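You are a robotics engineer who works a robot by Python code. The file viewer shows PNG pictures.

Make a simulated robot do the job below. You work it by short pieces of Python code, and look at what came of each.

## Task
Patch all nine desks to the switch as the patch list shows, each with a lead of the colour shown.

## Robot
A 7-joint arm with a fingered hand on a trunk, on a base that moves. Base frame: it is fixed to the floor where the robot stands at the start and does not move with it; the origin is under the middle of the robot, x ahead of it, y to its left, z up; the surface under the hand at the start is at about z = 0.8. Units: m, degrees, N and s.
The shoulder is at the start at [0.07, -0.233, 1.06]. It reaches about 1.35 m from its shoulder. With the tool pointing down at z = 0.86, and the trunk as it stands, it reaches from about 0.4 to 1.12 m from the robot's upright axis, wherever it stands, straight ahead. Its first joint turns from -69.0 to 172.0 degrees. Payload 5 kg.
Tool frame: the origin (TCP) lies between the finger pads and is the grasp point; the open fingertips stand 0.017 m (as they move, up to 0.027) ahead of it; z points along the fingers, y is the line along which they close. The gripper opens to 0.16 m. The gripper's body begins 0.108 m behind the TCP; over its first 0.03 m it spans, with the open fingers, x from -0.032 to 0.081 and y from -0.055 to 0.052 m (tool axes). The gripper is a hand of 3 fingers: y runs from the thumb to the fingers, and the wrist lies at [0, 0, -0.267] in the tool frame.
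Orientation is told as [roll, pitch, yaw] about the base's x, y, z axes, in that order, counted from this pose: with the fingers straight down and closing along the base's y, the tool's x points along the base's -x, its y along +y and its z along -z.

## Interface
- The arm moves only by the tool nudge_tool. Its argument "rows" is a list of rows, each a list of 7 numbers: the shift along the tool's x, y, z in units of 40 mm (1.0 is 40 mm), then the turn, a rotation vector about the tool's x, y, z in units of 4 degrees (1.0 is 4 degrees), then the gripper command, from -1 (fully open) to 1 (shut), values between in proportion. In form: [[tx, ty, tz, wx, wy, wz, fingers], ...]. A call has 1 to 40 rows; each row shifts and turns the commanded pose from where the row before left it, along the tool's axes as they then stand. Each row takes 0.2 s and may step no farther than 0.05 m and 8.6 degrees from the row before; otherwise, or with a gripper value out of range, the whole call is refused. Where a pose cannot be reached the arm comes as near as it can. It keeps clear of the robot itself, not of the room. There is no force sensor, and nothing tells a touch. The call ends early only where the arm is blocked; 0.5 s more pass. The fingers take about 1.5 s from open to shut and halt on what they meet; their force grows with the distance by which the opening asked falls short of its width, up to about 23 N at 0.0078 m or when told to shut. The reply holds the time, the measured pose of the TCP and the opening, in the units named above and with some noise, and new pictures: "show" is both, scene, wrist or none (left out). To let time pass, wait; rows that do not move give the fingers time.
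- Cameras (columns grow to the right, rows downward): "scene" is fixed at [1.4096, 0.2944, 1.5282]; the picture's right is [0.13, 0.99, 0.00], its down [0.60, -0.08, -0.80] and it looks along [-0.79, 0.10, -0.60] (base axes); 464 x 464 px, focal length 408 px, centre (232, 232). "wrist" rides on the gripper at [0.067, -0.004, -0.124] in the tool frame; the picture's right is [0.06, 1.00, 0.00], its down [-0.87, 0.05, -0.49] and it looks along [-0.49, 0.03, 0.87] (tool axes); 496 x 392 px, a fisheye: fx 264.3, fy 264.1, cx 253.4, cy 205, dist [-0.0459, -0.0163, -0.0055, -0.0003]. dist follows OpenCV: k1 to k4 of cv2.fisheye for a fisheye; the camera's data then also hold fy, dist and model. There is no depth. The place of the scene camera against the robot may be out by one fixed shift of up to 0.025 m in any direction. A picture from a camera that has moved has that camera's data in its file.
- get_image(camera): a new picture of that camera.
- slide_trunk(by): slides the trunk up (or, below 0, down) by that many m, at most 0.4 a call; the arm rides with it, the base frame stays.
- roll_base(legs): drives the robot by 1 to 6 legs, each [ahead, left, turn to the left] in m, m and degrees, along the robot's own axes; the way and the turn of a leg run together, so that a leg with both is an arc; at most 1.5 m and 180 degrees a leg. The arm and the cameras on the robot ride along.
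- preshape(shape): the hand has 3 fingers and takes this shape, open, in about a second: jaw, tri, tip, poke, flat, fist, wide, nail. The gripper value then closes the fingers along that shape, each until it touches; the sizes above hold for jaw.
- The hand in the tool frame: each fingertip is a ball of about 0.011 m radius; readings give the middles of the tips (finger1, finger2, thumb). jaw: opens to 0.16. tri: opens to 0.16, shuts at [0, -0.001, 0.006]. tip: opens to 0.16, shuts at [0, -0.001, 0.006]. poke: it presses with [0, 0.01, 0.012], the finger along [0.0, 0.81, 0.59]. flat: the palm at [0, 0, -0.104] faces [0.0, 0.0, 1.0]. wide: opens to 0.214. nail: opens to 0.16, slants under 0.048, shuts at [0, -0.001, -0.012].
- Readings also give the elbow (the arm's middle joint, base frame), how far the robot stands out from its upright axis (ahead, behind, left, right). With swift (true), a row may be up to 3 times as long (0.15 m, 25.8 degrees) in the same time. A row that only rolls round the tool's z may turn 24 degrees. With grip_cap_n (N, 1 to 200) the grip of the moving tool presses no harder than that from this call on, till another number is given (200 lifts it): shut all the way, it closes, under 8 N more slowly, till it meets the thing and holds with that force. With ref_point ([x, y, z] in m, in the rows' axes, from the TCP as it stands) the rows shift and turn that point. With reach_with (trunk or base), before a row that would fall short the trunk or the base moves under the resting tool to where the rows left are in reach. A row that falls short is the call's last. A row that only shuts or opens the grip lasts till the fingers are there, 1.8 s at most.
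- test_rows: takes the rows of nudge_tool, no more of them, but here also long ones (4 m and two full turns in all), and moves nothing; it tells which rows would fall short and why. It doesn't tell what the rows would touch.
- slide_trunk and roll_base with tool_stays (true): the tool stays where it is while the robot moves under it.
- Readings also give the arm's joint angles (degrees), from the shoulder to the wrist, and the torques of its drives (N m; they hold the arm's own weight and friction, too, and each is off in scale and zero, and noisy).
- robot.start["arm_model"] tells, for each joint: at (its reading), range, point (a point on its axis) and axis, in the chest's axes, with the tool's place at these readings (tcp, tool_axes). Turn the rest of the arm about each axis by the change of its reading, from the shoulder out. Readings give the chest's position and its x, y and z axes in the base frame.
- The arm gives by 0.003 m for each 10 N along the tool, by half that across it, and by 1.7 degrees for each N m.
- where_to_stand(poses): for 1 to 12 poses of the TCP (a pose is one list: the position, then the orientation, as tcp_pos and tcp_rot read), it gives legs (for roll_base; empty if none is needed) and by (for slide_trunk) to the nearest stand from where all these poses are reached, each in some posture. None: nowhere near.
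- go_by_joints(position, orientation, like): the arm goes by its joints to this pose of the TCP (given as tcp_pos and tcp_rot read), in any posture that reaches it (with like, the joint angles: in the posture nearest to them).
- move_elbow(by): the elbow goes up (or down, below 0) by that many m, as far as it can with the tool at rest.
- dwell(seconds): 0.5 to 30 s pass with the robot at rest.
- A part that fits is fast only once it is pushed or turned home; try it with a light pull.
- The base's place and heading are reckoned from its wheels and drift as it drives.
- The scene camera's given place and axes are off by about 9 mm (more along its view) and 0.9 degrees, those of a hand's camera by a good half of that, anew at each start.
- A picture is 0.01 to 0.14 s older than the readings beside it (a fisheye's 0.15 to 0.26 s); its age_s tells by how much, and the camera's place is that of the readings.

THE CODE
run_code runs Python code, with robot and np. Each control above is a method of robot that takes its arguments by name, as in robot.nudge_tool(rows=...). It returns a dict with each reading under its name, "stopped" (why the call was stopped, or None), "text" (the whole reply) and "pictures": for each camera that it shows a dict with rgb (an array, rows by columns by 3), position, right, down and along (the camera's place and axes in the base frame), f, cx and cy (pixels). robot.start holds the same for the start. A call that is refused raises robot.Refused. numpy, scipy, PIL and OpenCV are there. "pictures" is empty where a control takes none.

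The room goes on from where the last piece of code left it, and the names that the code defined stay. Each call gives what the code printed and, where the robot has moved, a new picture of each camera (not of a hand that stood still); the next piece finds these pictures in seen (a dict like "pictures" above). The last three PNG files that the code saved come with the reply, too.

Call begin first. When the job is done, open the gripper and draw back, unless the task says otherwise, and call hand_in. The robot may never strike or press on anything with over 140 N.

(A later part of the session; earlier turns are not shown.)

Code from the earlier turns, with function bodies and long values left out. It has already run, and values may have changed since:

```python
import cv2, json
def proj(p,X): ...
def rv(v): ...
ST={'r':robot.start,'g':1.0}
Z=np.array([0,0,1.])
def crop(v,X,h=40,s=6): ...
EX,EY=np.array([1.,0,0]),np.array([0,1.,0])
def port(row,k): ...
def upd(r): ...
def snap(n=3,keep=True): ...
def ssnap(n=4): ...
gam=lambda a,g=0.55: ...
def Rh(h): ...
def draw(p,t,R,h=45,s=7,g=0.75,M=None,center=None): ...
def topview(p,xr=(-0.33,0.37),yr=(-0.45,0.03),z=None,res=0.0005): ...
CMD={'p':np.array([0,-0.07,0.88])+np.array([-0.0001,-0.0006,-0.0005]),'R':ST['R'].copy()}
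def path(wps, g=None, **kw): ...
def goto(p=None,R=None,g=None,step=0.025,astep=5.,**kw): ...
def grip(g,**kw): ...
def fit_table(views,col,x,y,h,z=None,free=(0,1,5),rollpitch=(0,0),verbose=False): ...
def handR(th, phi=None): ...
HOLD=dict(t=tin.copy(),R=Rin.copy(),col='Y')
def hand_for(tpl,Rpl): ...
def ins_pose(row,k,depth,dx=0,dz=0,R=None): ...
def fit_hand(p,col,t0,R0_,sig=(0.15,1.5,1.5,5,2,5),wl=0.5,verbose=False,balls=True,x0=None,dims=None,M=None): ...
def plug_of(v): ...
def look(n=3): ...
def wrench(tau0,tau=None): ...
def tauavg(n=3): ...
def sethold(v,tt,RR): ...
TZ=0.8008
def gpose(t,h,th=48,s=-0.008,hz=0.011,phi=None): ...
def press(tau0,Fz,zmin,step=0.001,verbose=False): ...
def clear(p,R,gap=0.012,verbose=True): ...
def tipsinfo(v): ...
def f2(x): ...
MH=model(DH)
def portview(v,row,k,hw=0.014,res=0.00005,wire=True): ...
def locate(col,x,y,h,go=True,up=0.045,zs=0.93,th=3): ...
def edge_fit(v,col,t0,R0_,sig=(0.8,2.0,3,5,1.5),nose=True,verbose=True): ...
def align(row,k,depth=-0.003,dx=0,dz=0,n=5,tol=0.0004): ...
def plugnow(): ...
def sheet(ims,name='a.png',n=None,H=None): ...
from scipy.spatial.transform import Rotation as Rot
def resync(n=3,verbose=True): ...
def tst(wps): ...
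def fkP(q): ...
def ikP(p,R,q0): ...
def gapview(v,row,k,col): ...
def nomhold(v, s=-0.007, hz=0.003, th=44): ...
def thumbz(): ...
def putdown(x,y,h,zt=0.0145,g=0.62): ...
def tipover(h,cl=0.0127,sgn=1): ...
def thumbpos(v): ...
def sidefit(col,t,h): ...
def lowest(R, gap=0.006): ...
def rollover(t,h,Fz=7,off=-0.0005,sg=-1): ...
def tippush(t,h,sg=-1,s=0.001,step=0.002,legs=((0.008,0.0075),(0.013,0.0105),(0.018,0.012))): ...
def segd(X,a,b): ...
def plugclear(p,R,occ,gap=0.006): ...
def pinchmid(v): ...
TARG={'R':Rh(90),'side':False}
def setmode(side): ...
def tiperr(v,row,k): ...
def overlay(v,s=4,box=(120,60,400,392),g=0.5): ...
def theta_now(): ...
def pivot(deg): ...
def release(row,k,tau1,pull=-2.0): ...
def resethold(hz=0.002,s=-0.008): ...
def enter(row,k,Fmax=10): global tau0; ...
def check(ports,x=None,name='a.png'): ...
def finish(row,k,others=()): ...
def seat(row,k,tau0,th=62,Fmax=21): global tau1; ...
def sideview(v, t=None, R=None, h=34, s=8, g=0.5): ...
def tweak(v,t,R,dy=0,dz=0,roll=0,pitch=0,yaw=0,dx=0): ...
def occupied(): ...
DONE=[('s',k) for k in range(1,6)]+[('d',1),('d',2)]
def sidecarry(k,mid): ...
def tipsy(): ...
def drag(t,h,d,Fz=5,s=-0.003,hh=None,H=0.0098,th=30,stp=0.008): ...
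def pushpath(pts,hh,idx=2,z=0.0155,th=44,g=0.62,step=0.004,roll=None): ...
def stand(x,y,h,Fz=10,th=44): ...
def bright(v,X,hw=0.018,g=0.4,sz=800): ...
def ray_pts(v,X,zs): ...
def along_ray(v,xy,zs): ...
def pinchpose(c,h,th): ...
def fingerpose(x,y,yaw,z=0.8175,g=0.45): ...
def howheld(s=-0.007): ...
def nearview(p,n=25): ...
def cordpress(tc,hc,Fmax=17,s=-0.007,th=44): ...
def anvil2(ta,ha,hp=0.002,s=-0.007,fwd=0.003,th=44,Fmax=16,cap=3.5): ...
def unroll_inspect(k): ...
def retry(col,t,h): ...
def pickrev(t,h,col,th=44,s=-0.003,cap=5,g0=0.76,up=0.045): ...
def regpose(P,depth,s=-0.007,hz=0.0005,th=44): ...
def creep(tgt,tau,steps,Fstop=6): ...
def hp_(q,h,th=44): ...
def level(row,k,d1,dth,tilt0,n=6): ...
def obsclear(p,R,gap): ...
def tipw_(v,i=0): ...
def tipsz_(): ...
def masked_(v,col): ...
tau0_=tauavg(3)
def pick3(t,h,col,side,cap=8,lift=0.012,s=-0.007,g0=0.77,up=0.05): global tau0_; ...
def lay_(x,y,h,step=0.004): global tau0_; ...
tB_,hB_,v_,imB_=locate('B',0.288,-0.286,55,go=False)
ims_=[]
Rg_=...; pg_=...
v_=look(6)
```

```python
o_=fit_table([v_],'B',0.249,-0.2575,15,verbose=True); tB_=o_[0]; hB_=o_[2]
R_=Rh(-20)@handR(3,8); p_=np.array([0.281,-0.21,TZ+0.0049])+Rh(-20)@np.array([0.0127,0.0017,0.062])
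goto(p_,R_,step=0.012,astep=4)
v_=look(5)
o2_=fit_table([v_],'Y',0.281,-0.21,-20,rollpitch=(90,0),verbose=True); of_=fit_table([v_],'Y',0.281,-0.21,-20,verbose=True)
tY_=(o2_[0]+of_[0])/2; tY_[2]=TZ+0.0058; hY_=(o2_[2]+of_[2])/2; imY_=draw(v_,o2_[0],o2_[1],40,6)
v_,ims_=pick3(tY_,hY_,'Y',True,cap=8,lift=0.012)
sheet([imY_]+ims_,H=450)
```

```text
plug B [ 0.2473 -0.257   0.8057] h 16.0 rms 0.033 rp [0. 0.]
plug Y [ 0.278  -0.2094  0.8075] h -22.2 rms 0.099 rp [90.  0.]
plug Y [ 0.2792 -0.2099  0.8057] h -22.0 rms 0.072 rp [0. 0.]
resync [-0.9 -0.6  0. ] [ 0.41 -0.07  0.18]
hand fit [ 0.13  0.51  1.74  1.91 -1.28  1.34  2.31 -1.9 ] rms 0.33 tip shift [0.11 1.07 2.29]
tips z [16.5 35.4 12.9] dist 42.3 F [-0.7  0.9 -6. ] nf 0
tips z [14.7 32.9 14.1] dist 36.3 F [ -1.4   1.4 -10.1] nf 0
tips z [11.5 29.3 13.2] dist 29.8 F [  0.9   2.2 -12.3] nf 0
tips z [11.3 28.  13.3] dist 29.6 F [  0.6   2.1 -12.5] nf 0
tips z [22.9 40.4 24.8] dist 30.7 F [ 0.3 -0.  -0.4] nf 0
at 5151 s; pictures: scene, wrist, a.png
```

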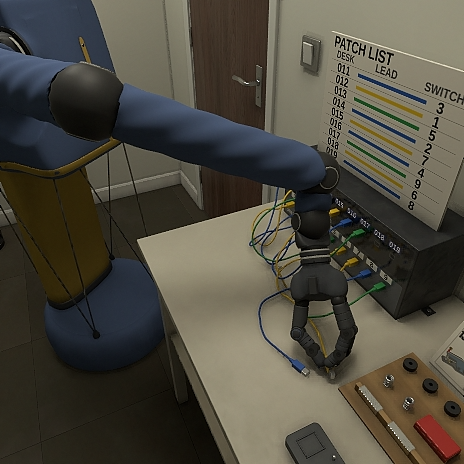

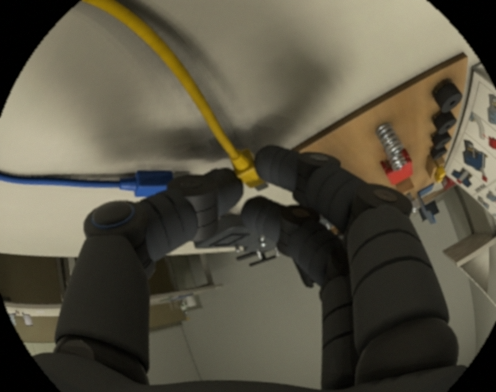

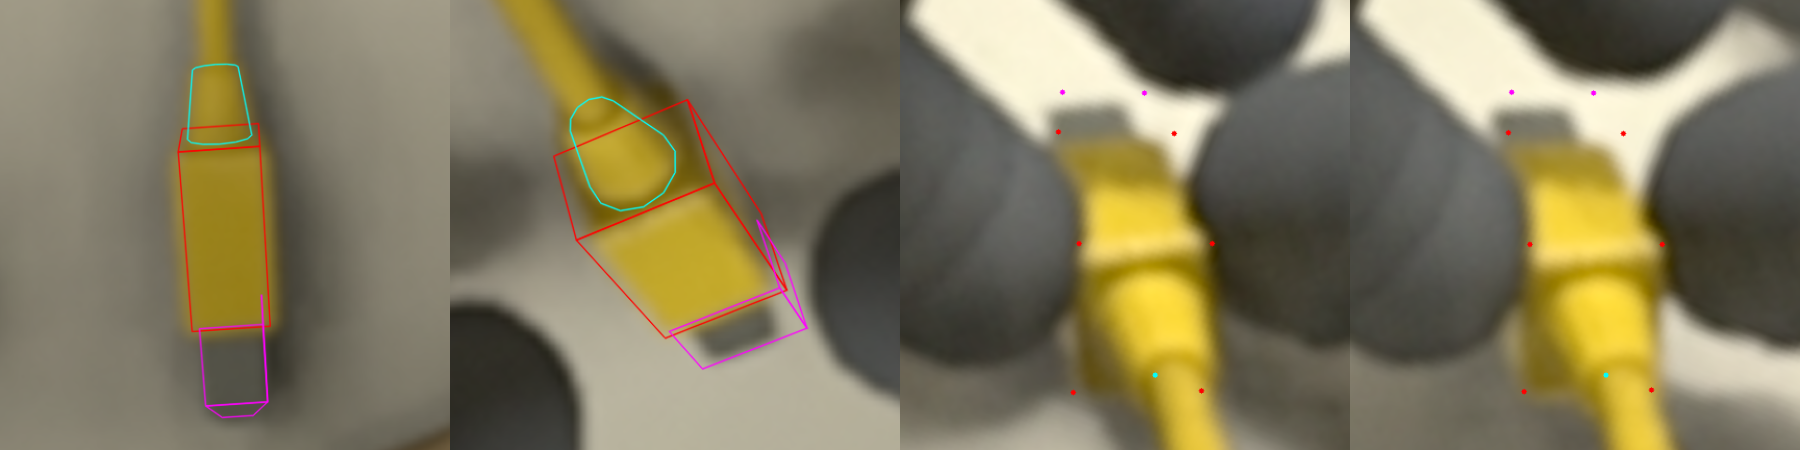

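```python
ha_=0; ta_=tB_+Rh(hB_)@np.array([0.003,0,0])
m_=(np.array(ST['r']['fingertips'][0])+np.array(ST['r']['fingertips'][2]))/2
R_=Rh(ha_)@handR(44); c_=np.array([ta_[0],ta_[1],TZ+0.0185])+Rh(ha_)@np.array([-0.004,-0.0012,0])
goto(CMD['p']+Z*0.009,step=0.003); resync(2)
goto(c_+Z*0.015-R_@m_,R_,step=0.003,astep=1)
v_=look(10); print(pinchmid(v_),c_,1000*np.linalg.norm(v_['tips'][0]-v_['tips'][2])); ims_=[sideview(v_,*nomhold(v_,s=-0.007,hz=0.0065))]
setmode(False); oa_=fit_table([masked_(v_,'Y')],'B',tB_[0],tB_[1],hB_,verbose=True); ims_.append(draw(v_,oa_[0],oa_[1],40,6)); ims_.append(draw(v_,tB_,Rh(hB_),40,6)); setmode(True)
sheet(ims_,H=500)
```

```text
resync [1.1 1.1 2.3] [-0.18 -0.08 -0.07]
[ 0.2468 -0.2566  0.8342] [ 0.2462 -0.2574  0.8193] 30.764590034648602
plug B [ 0.2476 -0.2578  0.8057] h 20.2 rms 0.096 rp [0. 0.]
at 5159 s; pictures: scene, wrist, a.png
```

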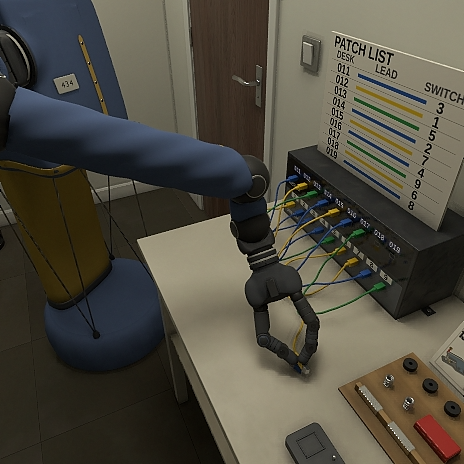

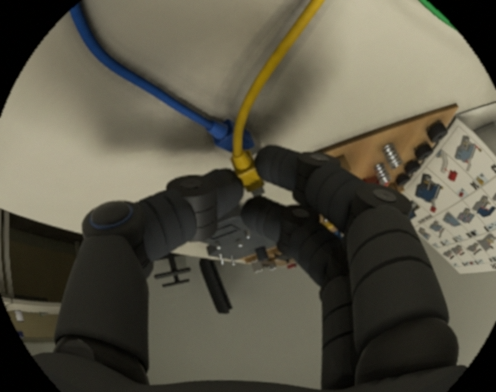

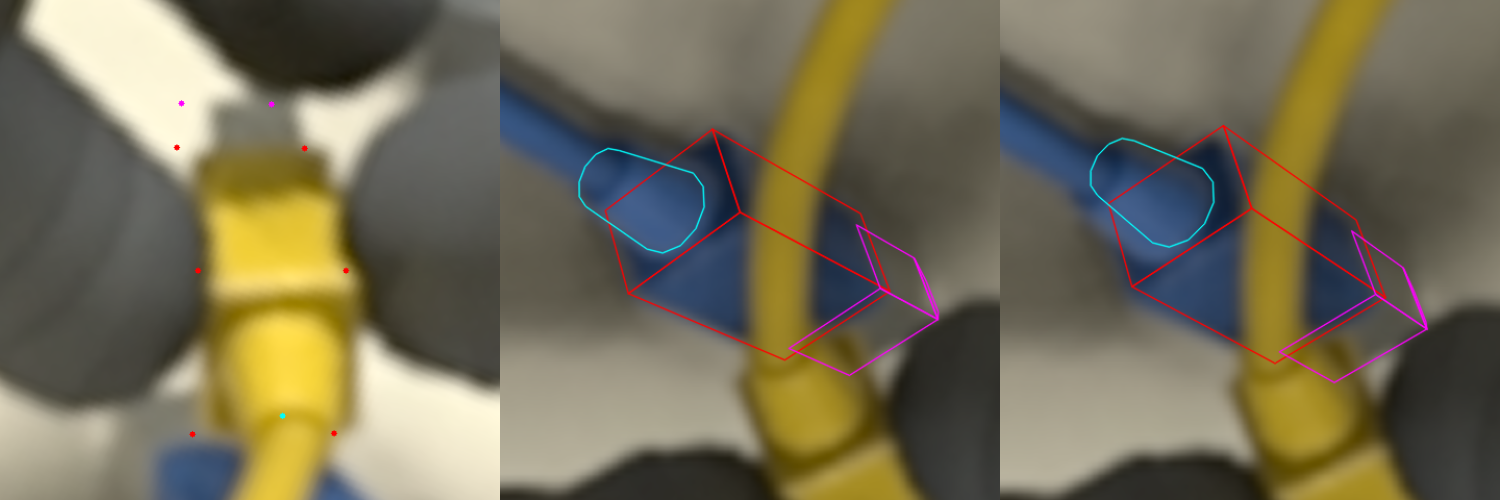

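```python
tB_=np.array([0.2475,-0.2576,TZ+0.0049]); hB_=18.5
ta_=tB_+Rh(hB_)@np.array([0.003,0,0])
v_,ims_=anvil2(ta_,2,Fmax=15)
sheet(ims_,H=500)
```

```text
resync [-1.7 -1.8 -0.3] [-0.    0.16 -0.28]
(-0.9 9.0|-0) (0.4 8.5|-0) (0.5 7.4|-2) (0.8 6.9|-3) (0.2 7.6|-3) (1.0 7.7|-7) (-1.4 3.0|-0) (-0.9 1.9|-4) (-0.5 1.7|-4) (-0.6 2.7|-6) (-0.4 2.4|-8) (0.5 2.8|-10) (0.1 1.8|-12) (0.4 2.1|-13) (0.2 0.8|-15) (0.5 0.2|-16)
F [ -4.4   0.5 -15.4] tips 26.4
at 5193 s; pictures: scene, wrist, a.png
```

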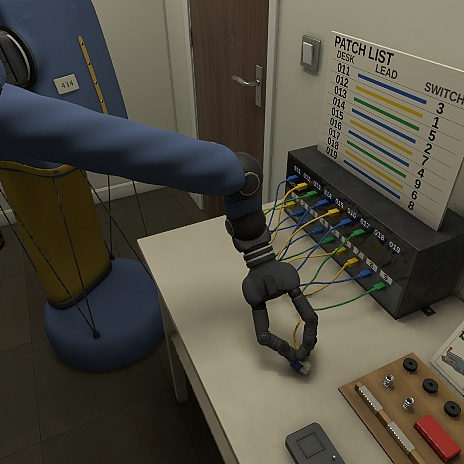

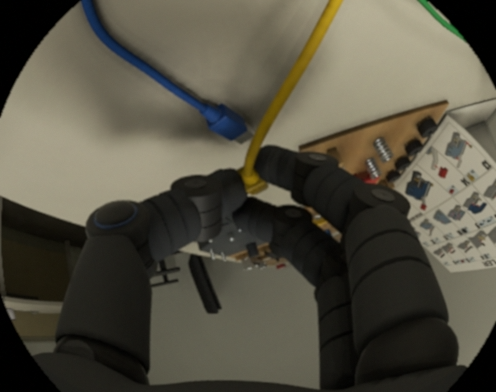

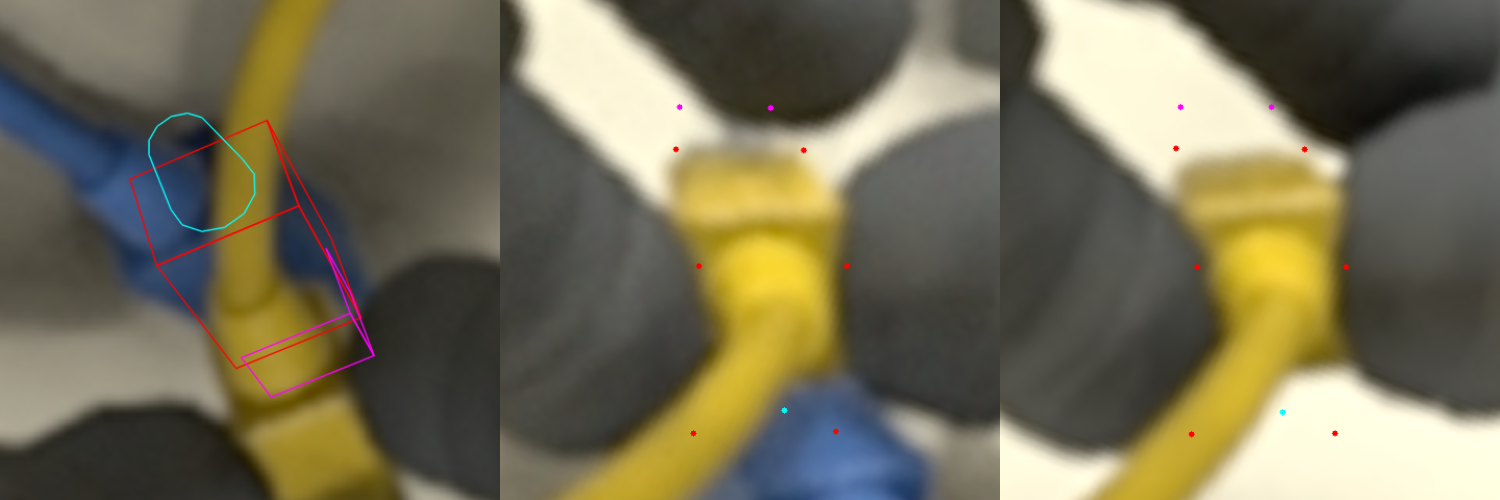

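```python
v_=look(16); p_=ssnap(8)
t0_,Rn_=nomhold(v_,s=-0.007,hz=0.0)
ims_=[]
for pit_,hz_ in ((0,-0.001),(8,0.0),(14,0.001)):
    t0_,Rn_=nomhold(v_,s=0,hz=0); Rr_=Rn_@rv(np.radians([0,pit_,0])); tt_=t0_+Rr_@np.array([0.007,0,-hz_])
    ims_.append(sideview(v_,tt_,Rr_))
ims_.append(gam(crop(p_,pinchmid(v_),22,12)))
sheet(ims_,H=480)
```

```text
at 5193 s; pictures: scene, wrist, a.png
```

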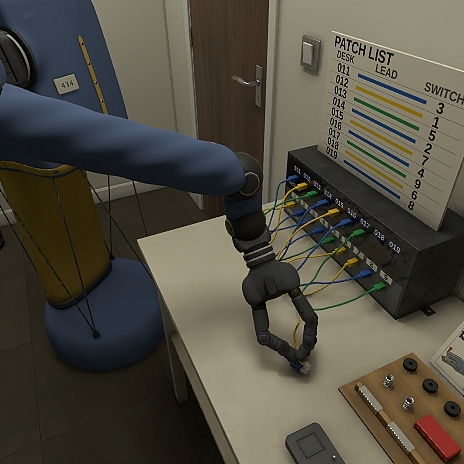

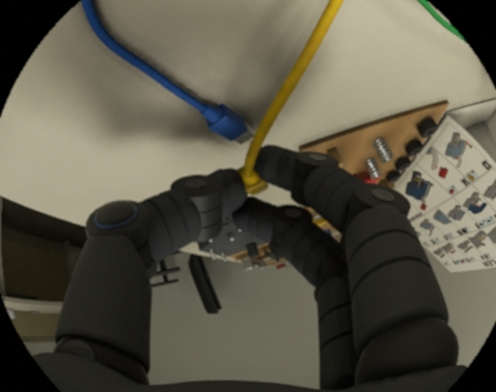

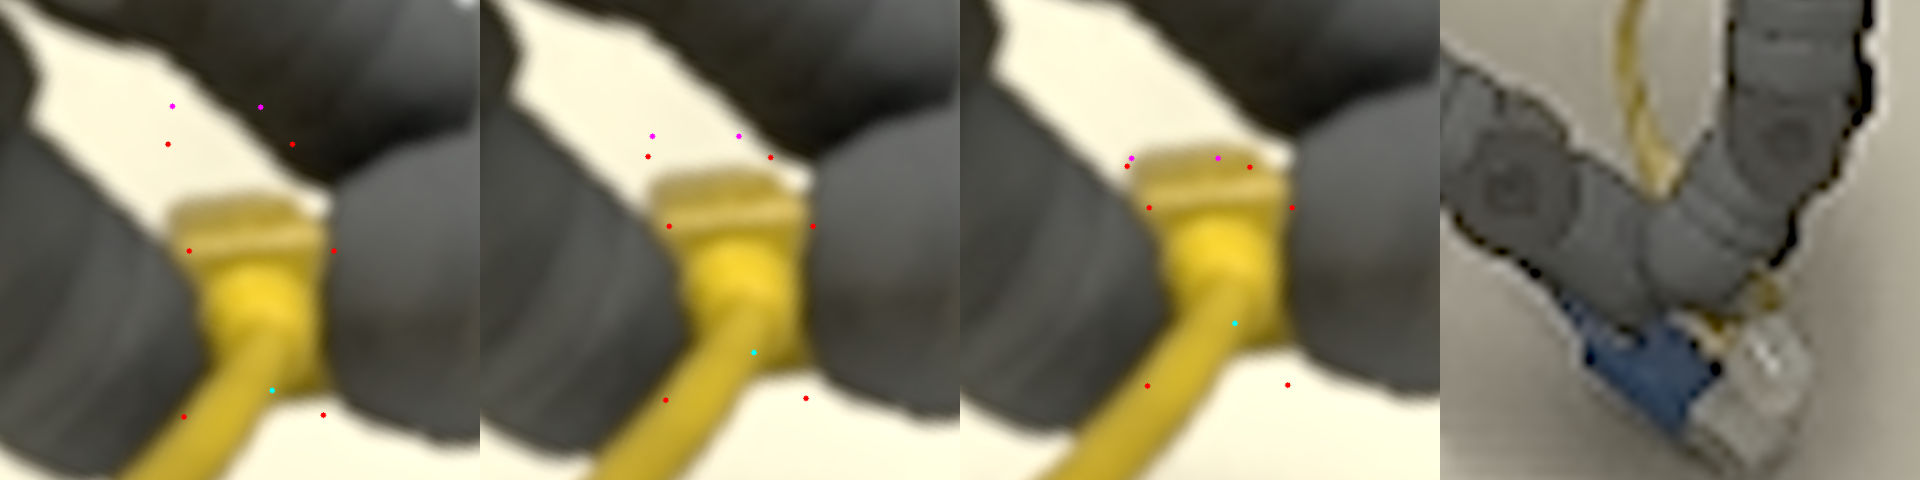

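```python
t0_,Rn_=nomhold(v_,s=0,hz=0); Rr_=Rn_@rv(np.radians([0,14,0]))@rv(np.radians([-5,0,0])); tt_=t0_+Rr_@np.array([0.008,0,0.0018])
o_=edge_fit(v_,'Y',tt_,Rr_,nose=False)
o2_=fit_hand(v_,'Y',tt_,Rr_,sig=(1,1.5,1.5,5,4,4),verbose=True)
sheet([sideview(v_,tt_,Rr_),sideview(v_,o_[0],o_[1]),sideview(v_,o2_[0],o2_[1])],H=544)
sethold(v_,o_[0],o_[1]); HOLD['col']='Y'; tipsinfo(v_); print(theta_now())
```

```text
edge fit [-0.21 -0.26 -1.03  9.7   0.11] tip shift [-0.35 -0.2  -4.37] fr0.0 fr0.0 fr0.0 fr-0.1 re0.1 re-0.2 re0.1
hand fit [-0.19 -0.88 -0.76 -2.95 -4.32 -3.49 -1.98  1.22] rms 0.38 tip shift [-0.3  -2.32  1.12]
tips in plug frame [[-8.2, 12.8, -3.7], [-1.0, -11.4, 16.1], [-7.1, -15.4, -2.3]] gap 0.0
68.05086682204139
at 5193 s; pictures: a.png
```

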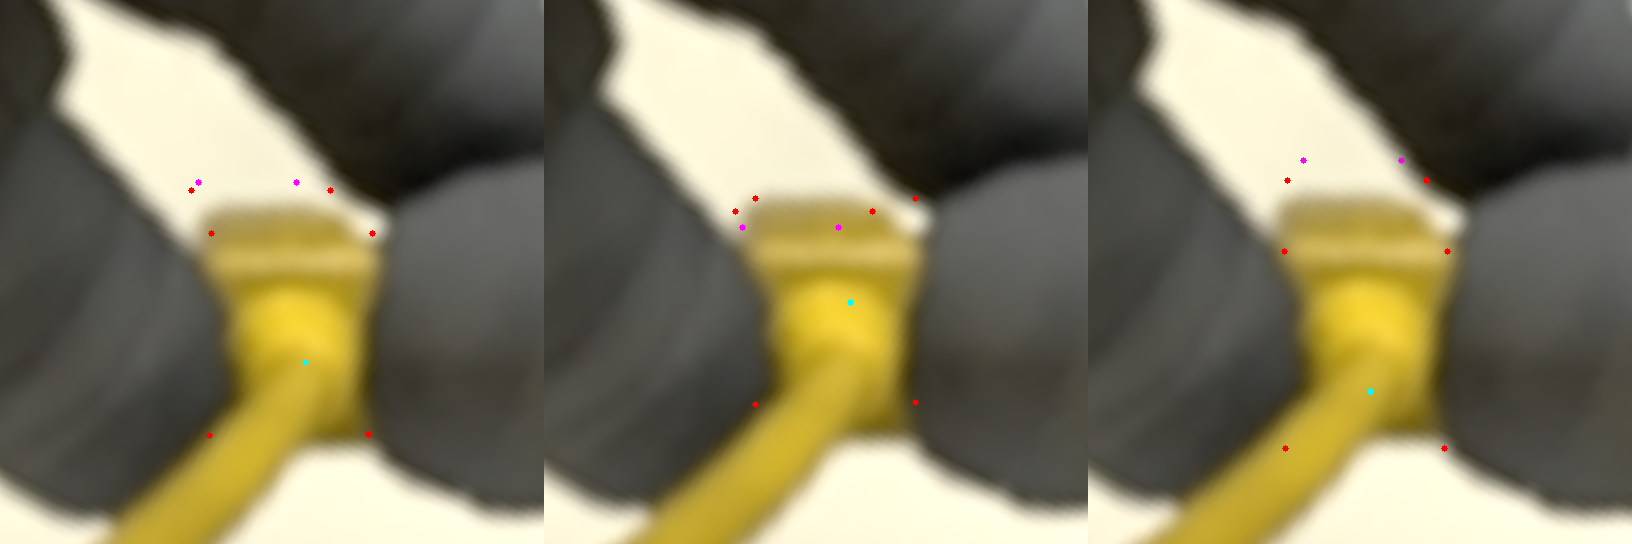

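```python
tweak(v_,tt_,Rr_,dy=-0.85,dz=-0.77,yaw=-1.2,roll=-1); tipsinfo(v_); print(theta_now())
sheet([sideview(v_)],H=544)
k_=8; Rt_=TARG['R']; P_=port('d',k_); tp_,Rp_=plugnow(); print(tp_,np.round(Rot.from_matrix(Rp_).as_euler('xyz',degrees=True),1))
mid_=[(0.235,-0.22,0.90,35,5),(0.20,-0.18,0.95,60,30),(0.165,-0.14,0.96,90,75)]
a_=tp_.copy(); a_[2]=0.87
wps_=[hand_for(a_,Rp_)]+[hand_for(np.array(m[:3]),Rh(m[3])@rv(np.radians([m[4],0,0]))) for m in mid_]
wps_+=[hand_for(P_-EY*0.085+Z*0.006,Rt_),ins_pose('d',k_,-0.02,R=Rt_),ins_pose('d',k_,0.014,R=Rt_)]
tst(wps_)
for w in wps_: print(np.round(w[0],3),plugclear(*w,DONE)[:2],round(clear(*w,0.006,False)*1000,1))
```

```text
tips in plug frame [[-9.0, 13.2, -1.8], [2.0, -10.8, 16.6], [-7.0, -15.0, -0.6]] gap 0.0
58.2906734934483
[ 0.2529 -0.2573  0.8424] [-6.3 13.9  0.8]
22 every row is in reach
fingertips at the last pose, as now bent (base frame): [[0.735, 0.659, 0.957], [0.749, 0.675, 0.934], [0.735, 0.661, 0.93]]
[ 0.246 -0.264  0.879] [(np.float64(55.0), 'tnail', 'table', 0), (np.float64(57.4), 'nail', 'table', 0)] 192.0
[ 0.232 -0.231  0.906] [(np.float64(81.0), 'tnail', 'table', 0), (np.float64(81.9), 'tpip', 'table', 0)] 198.5
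[ 0.203 -0.193  0.952] [(np.float64(105.3), 'tpip', 'table', 0), (np.float64(119.6), 'tdip', 'table', 0)] 167.9
[ 0.173 -0.149  0.955] [(np.float64(82.5), 'tpip', 'table', 0), (np.float64(97.7), 'tnail', 'dcord', 7)] 120.2
[ 0.144 -0.094  0.943] [(np.float64(36.0), 'tnail', 'dcord', 7), (np.float64(39.7), 'tball', 'dcord', 7)] 65.2
[ 0.144 -0.054  0.937] [(np.float64(29.5), 'tnail', 'dcord', 7), (np.float64(30.5), 'tball', 'dcord', 7)] 24.7
[ 0.144 -0.02   0.937] [(np.float64(10.7), 'tpip', 'scord', 8), (np.float64(26.9), 'tnail', 'd', 7)] -6.3
at 5193 s; pictures: scene, wrist, a.png
```

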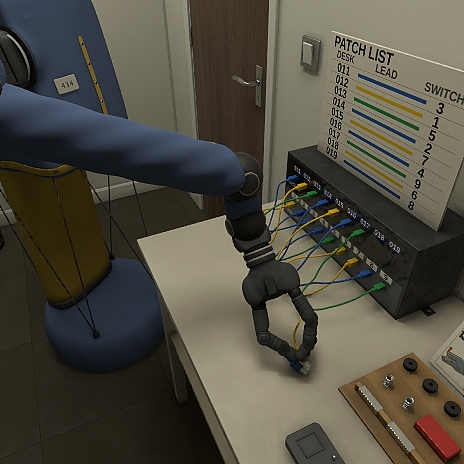

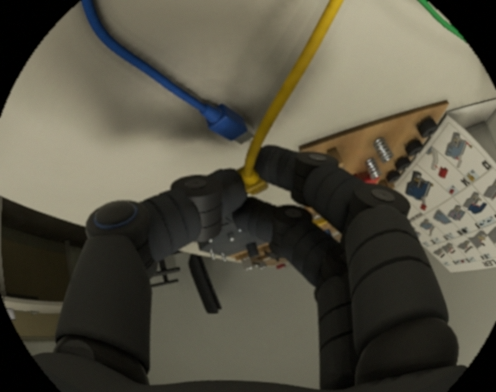

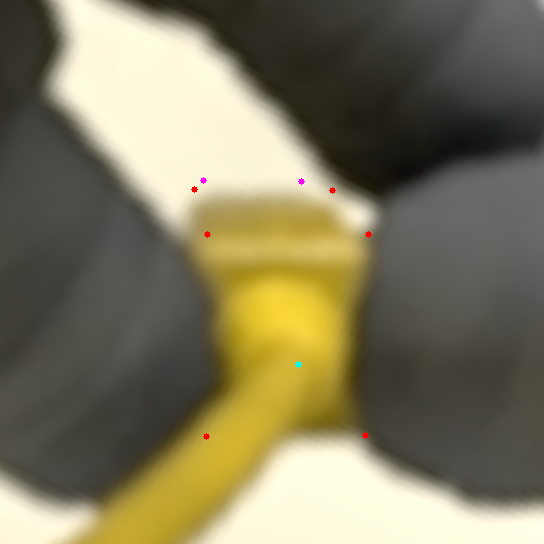

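```python
path([(w[0],w[1],0.006,2.0) for w in wps_[:3]])
v_=look(6); ims_=[sideview(v_)]; print(1000*np.linalg.norm(v_['tips'][0]-v_['tips'][2]))
if np.linalg.norm(v_['tips'][0]-v_['tips'][2])<0.0248: raise RuntimeError('lost?')
path([(w[0],w[1],0.006,2.0) for w in wps_[3:5]])
resync()
v_=look(16); p_=ssnap(); print(v_.get('nf'),np.round(tiperr(v_,'d',8)[0]*1000,1),1000*np.linalg.norm(v_['tips'][0]-v_['tips'][2]))
sheet(ims_+[sideview(v_),gam(crop(p_,np.array([0.12,-0.12,0.88]),70,4))],H=560)
```

```text
27.625712660490766
resync [0.2 1.6 1.1] [ 0.02 -0.14  0.19]
6 [  1.  -59.8   5.9] 28.532262440963212
at 5214 s; pictures: scene, wrist, a.png
```

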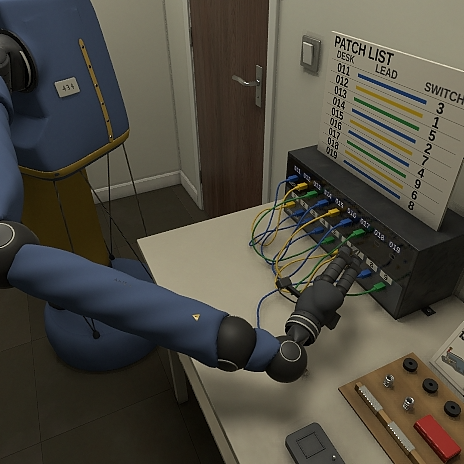

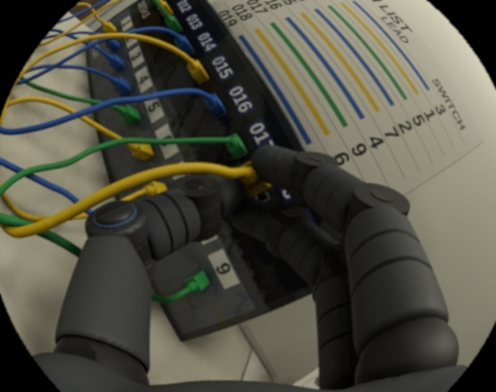

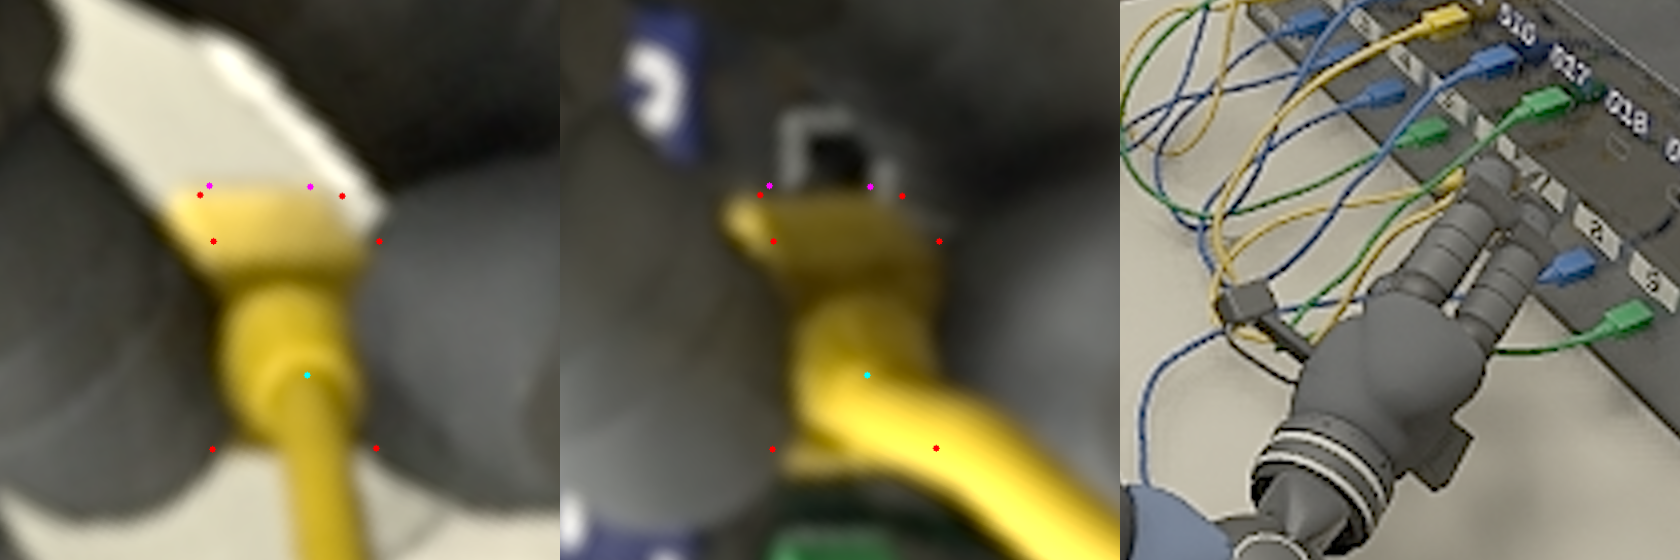

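```python
def wire_(v,t,R,h=24,s=14,mode='rgb',g=0.5,draw_=True,W_=0.0098,H_=0.0134):
    c=np.array(proj(v,(t+R@np.array([0.0,0,0.0]))[None]))[0]
    u=np.array(proj(v,(t+R@np.array([0.0,-0.004,0.0]))[None]))[0]-c
    ang=np.degrees(np.arctan2(u[1],u[0]))
    M=cv2.getRotationMatrix2D((float(c[0]),float(c[1])),ang,s); M[:,2]+=h*s-c
    src=v['rgb'].astype(np.float32)
    if mode=='chroma':
        a=src; ch=(np.minimum(a[...,0],a[...,1])-a[...,2])/(a.sum(2)/3+12); src=np.dstack([ch]*3).astype(np.float32)
    im=cv2.warpAffine(src,M,(2*h*s,2*h*s),flags=cv2.INTER_CUBIC); im=np.clip(im,0,None)
    im=np.ascontiguousarray((255*np.clip(im/np.percentile(im,99.5),0,1)**(1 if mode=='chroma' else g)).astype(np.uint8))
    def P(q): return np.array(proj(v,t+np.array(q)@R.T))@M[:,:2].T+M[:,2]
    if draw_:
        for x,col,w,hh in ((-0.01175,(255,0,0),W_,H_),(0.01175,(0,255,0),W_,H_),(0.0235,(255,0,255),0.008,0.0117)):
            Q=P([(x,a*w/2,b*hh/2) for a,b in ((-1,-1),(1,-1),(1,1),(-1,1))]); cv2.polylines(im,[np.round(Q*16).astype(np.int32)],True,col,1,cv2.LINE_AA,4)
        an=np.arange(24)*np.pi/12
        for x,r in ((-0.01175,0.004),(-0.0208,0.0028)):
            Q=P(np.c_[np.full(24,x),r*np.cos(an),r*np.sin(an)]); cv2.polylines(im,[np.round(Q*16).astype(np.int32)],True,(0,255,255),1,cv2.LINE_AA,4)
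    return im
t_,R_=plug_of(v_)
sheet([wire_(v_,t_,R_,draw_=False),wire_(v_,t_,R_),wire_(v_,t_,R_,mode='chroma')],H=640)
tipsinfo(v_)
```

```text
tips in plug frame [[-9.0, 13.2, -1.8], [2.0, -12.5, 16.0], [-7.3, -15.3, -1.3]] gap 0.0
at 5214 s; pictures: a.png
```

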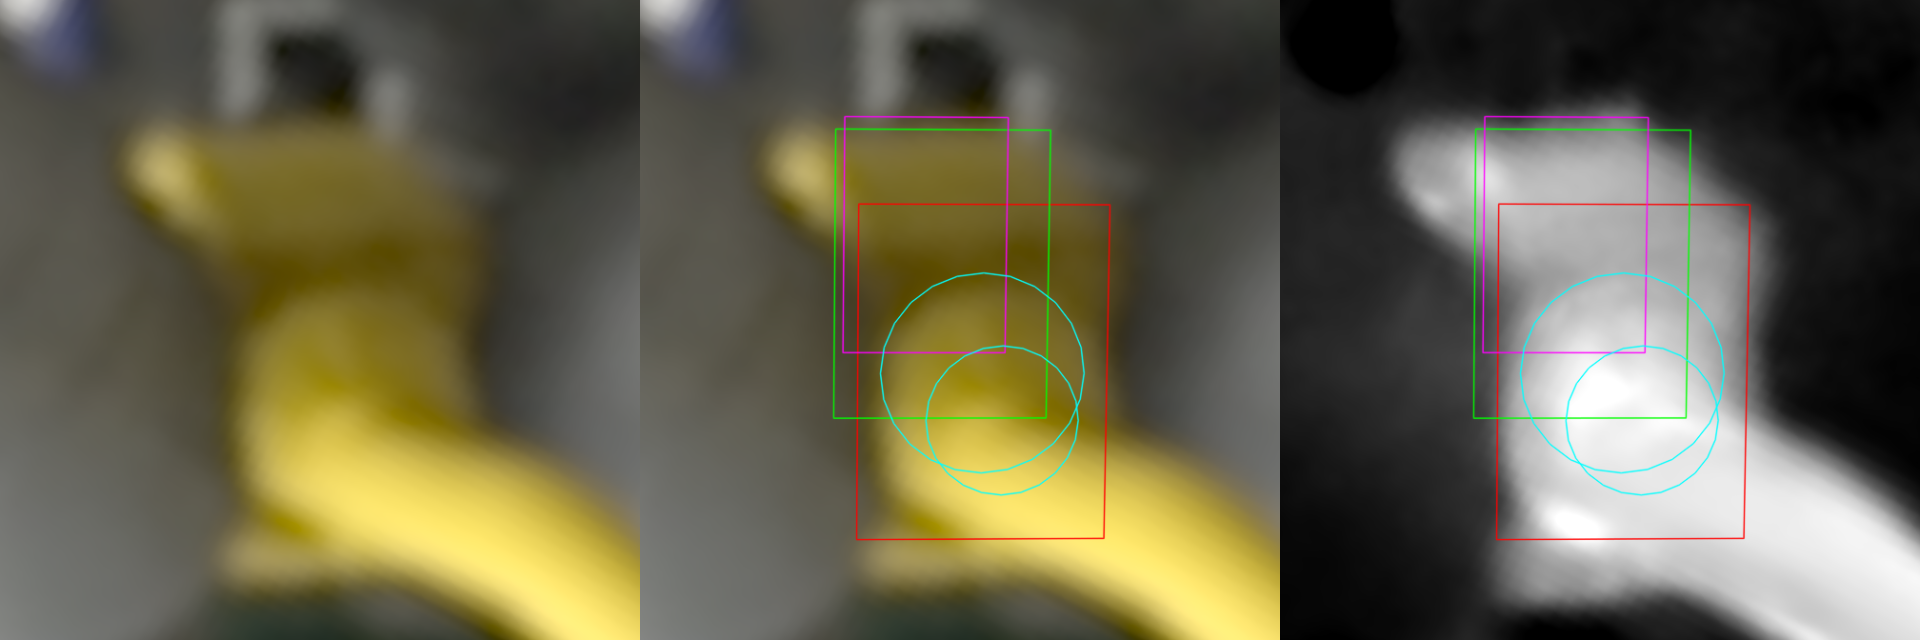

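```python
tweak(v_,*plug_of(v_),dy=0.9,dz=-0.85,yaw=6.3,pitch=-4); print(theta_now())
t_,R_=plug_of(v_); im0_=wire_(v_,t_,R_,W_=0.0103)
o2_=fit_hand(v_,'Y',t_,R_,sig=(1,1.5,1.5,5,4,4),verbose=True)
w_=ins_pose('d',8,-0.015,R=TARG['R']); tst([w_,ins_pose('d',8,0.014,R=TARG['R'])]); print(plugclear(*ins_pose('d',8,0.014,R=TARG['R']),DONE))
goto(*w_,step=0.005,astep=1.5)
v_=look(20); print(v_.get('nf'),[np.round(x,1) for x in (tiperr(v_,'d',8)[0]*1000,tiperr(v_,'d',8)[1])],1000*np.linalg.norm(v_['tips'][0]-v_['tips'][2]))
t_,R_=plug_of(v_)
sheet([im0_,wire_(v_,t_,R_,draw_=False),wire_(v_,t_,R_,W_=0.0103)],H=640)
```

```text
54.52208789860164
hand fit [-0.18  1.33 -3.42 -3.1   9.18 -1.35 -3.2   0.38] rms 0.21 tip shift [-0.5   0.65 -7.31]
2 every row is in reach
fingertips at the last pose, as now bent (base frame): [[0.738, 0.66, 0.957], [0.751, 0.674, 0.931], [0.738, 0.659, 0.928]]
[(np.float64(20.2), 'tpip', 'scord', 8), (np.float64(28.1), 'tnail', 'd', 7), (np.float64(29.3), 'tball', 'd', 7)]
7 [array([ -0.1, -15.8,  -0.8]), array([-0.2,  0.1, -0.4])] 29.296074822405814
at 5217 s; pictures: scene, wrist, a.png
```

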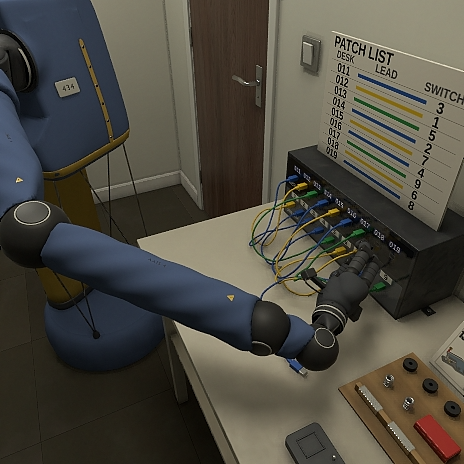

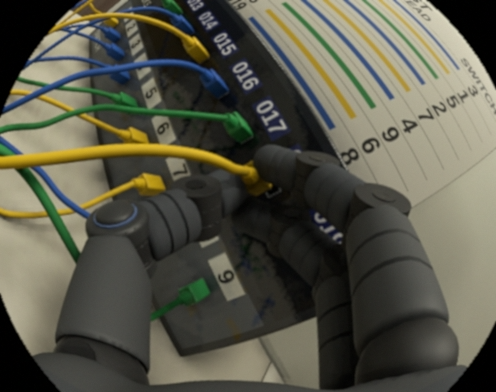

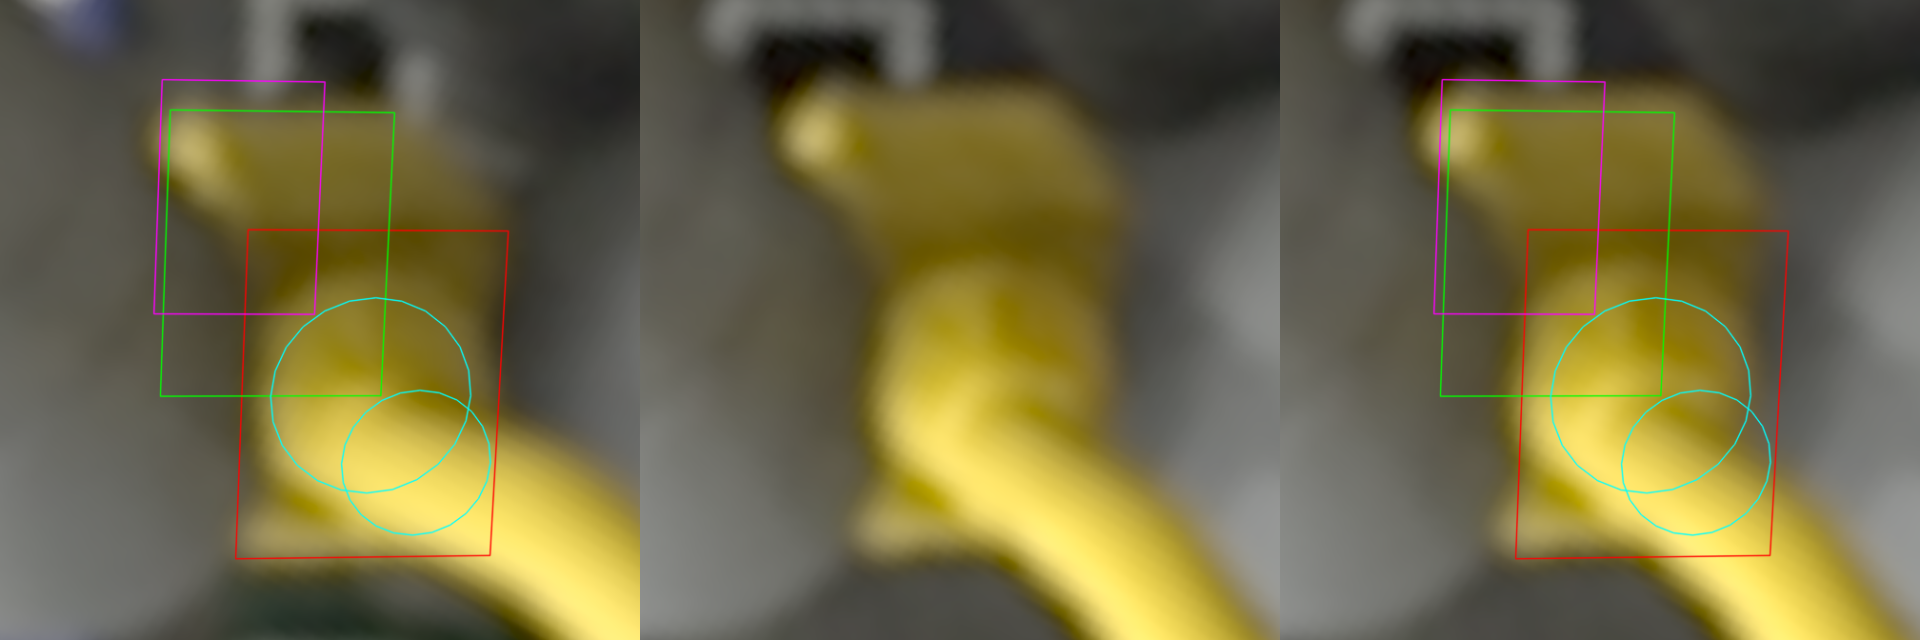

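```python
tweak(v_,*plug_of(v_),dy=0.55,dz=0.8,yaw=-0.9,pitch=-0.3); print(theta_now())
resync(2)
goto(*ins_pose('d',8,-0.007,R=TARG['R']),step=0.003,astep=1.5)
align('d',8,depth=-0.005)
v_=look(20); print(v_.get('nf'),[np.round(x,1) for x in (tiperr(v_,'d',8)[0]*1000,tiperr(v_,'d',8)[1])],1000*np.linalg.norm(v_['tips'][0]-v_['tips'][2]))
t_,R_=plug_of(v_); p_=ssnap(8)
sheet([wire_(v_,t_,R_,h=28,s=12,draw_=False),wire_(v_,t_,R_,h=28,s=12,W_=0.0103),portview(v_,'d',8),gam(crop(p_,port('d',8)-EY*0.02,22,12))],H=640)
```

```text
54.2074104270735
resync [-0.8 -1.1 -0.6] [-0.16  0.1  -0.37]
aligned 7 [-0.01 -0.07  0.12] [-0.2 -0.1  0.4]
7 [array([-0. , -5.1,  0.1]), array([-0.2, -0.1,  0.4])] 29.296074822405814
at 5225 s; pictures: scene, wrist, a.png
```

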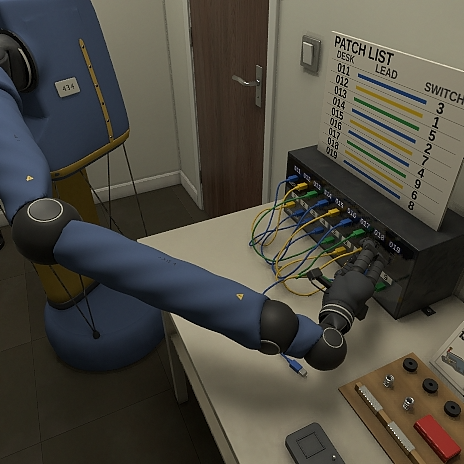

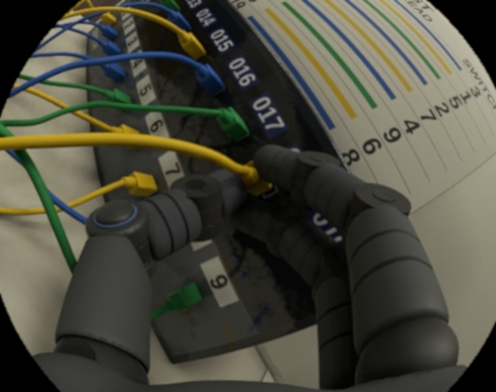

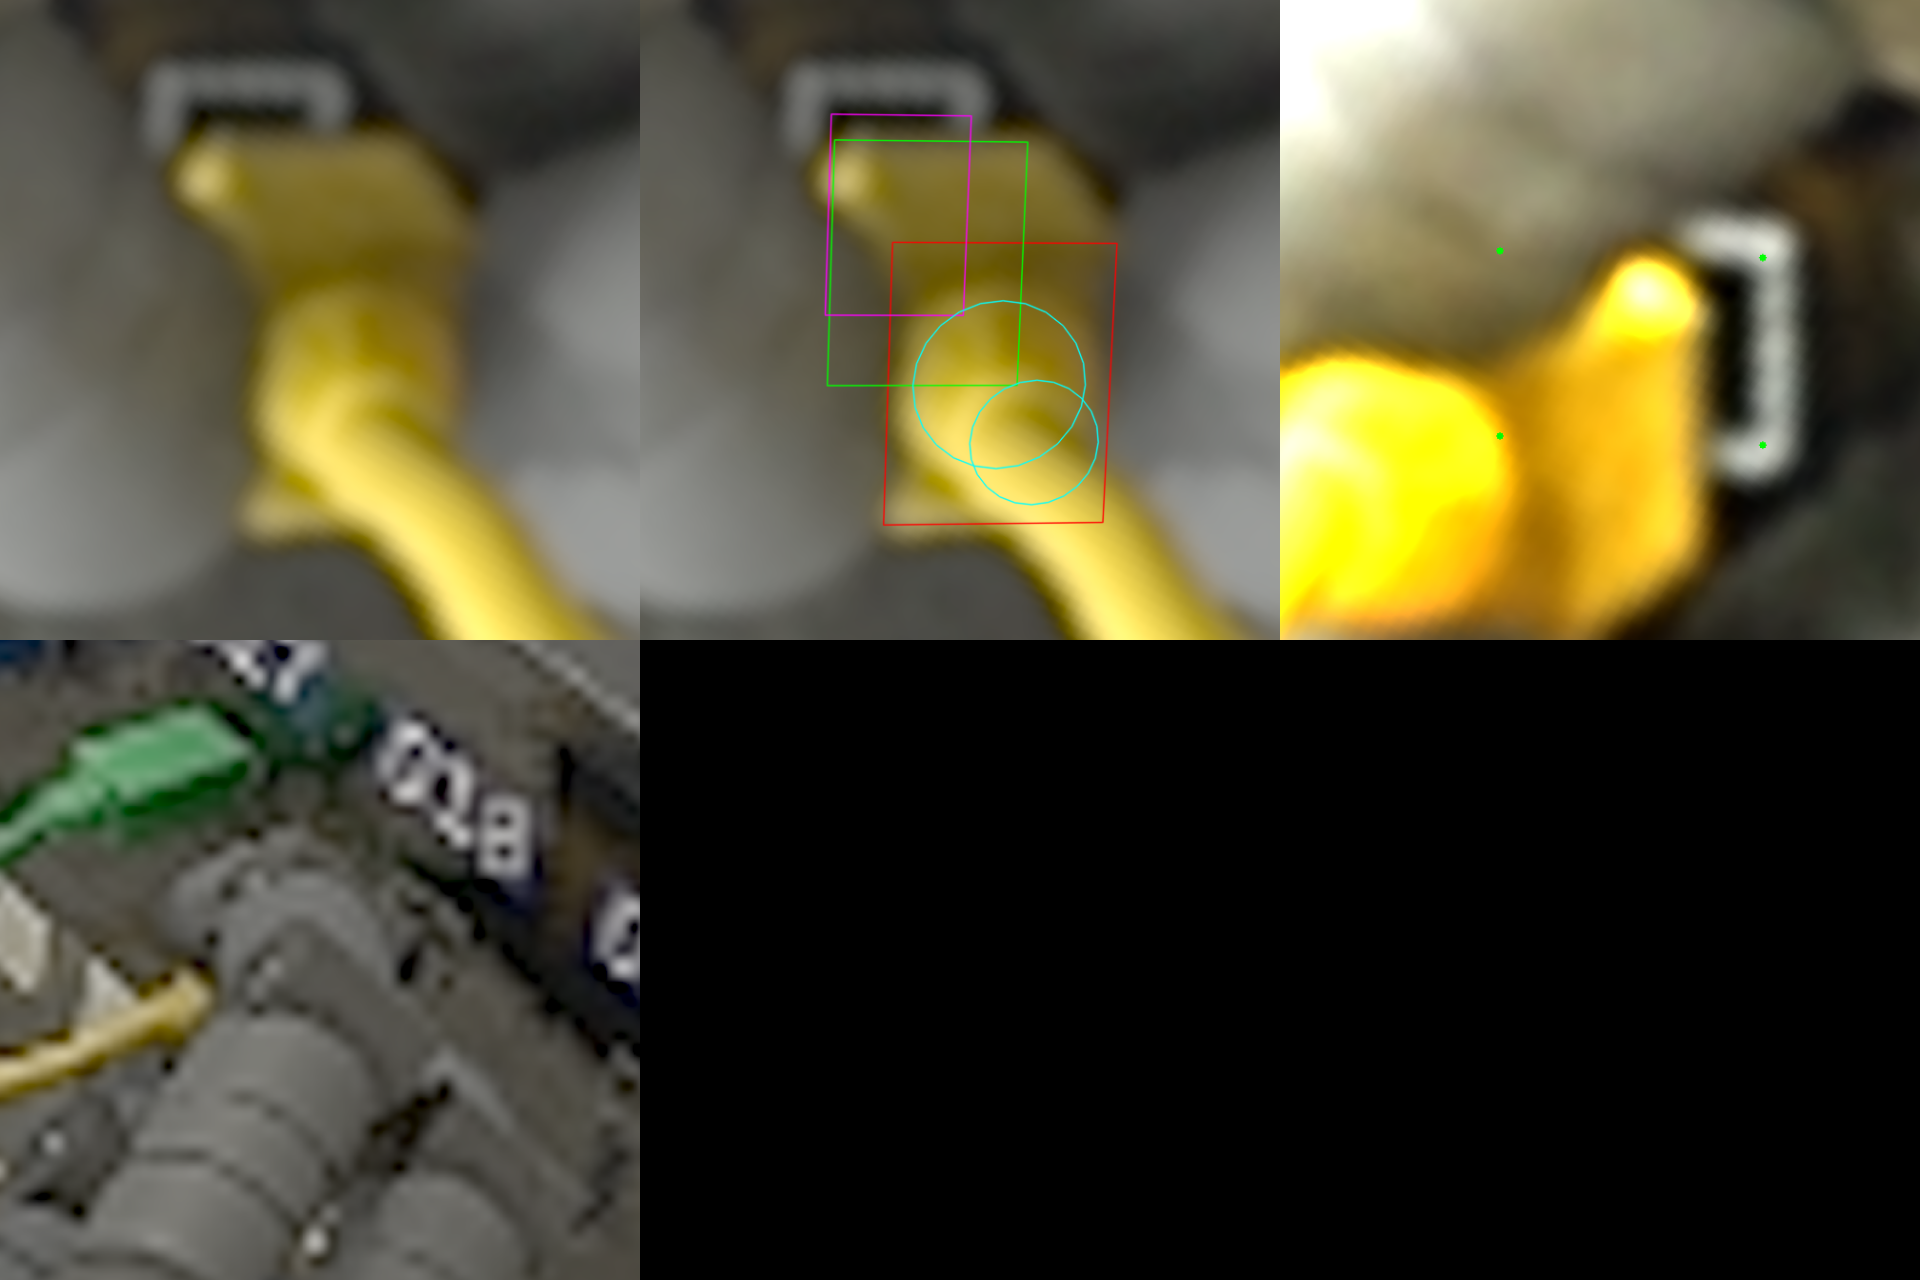

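```python
e_=enter('d',8)
v_=look(12); t_,R_=plug_of(v_)
sheet([wire_(v_,t_,R_,h=28,s=12,draw_=False),wire_(v_,t_,R_,h=28,s=12,W_=0.0103)],'b.png',H=560); tipsy(); print(1000*np.linalg.norm(v_['tips'][0]-v_['tips'][2]))
```

```text
feed (-0.0 -5.1 0.1|0 -0 -0) (0.8 -4.8 0.2|1 0 -0) (0.7 -2.9 -0.1|0 -0 -0) (-0.2 -1.7 -0.0|0 -0 -0) (-0.8 -1.1 0.1|0 0 -0) (0.3 1.3 0.9|0 2 -1) (-0.4 1.5 -0.1|0 3 -1) (-0.2 1.9 0.3|0 4 -1) (0.3 2.2 0.4|0 7 -1) (0.8 3.3 0.2|1 9 -1) (0.6 3.7 0.3|1 9 -1) (0.4 5.6 0.1|1 8 -1) (-0.0 6.2 -0.1|1 9 -1) (0.2 6.9 -0.1|1 11 -1)
depth 6.9 theta 54.2
tip centres y [-24.8 -17.  -26.4] nail y [-15.1  -7.3 -16.7]
27.942977650923314
at 5246 s; pictures: scene, wrist, a.png, b.png
```

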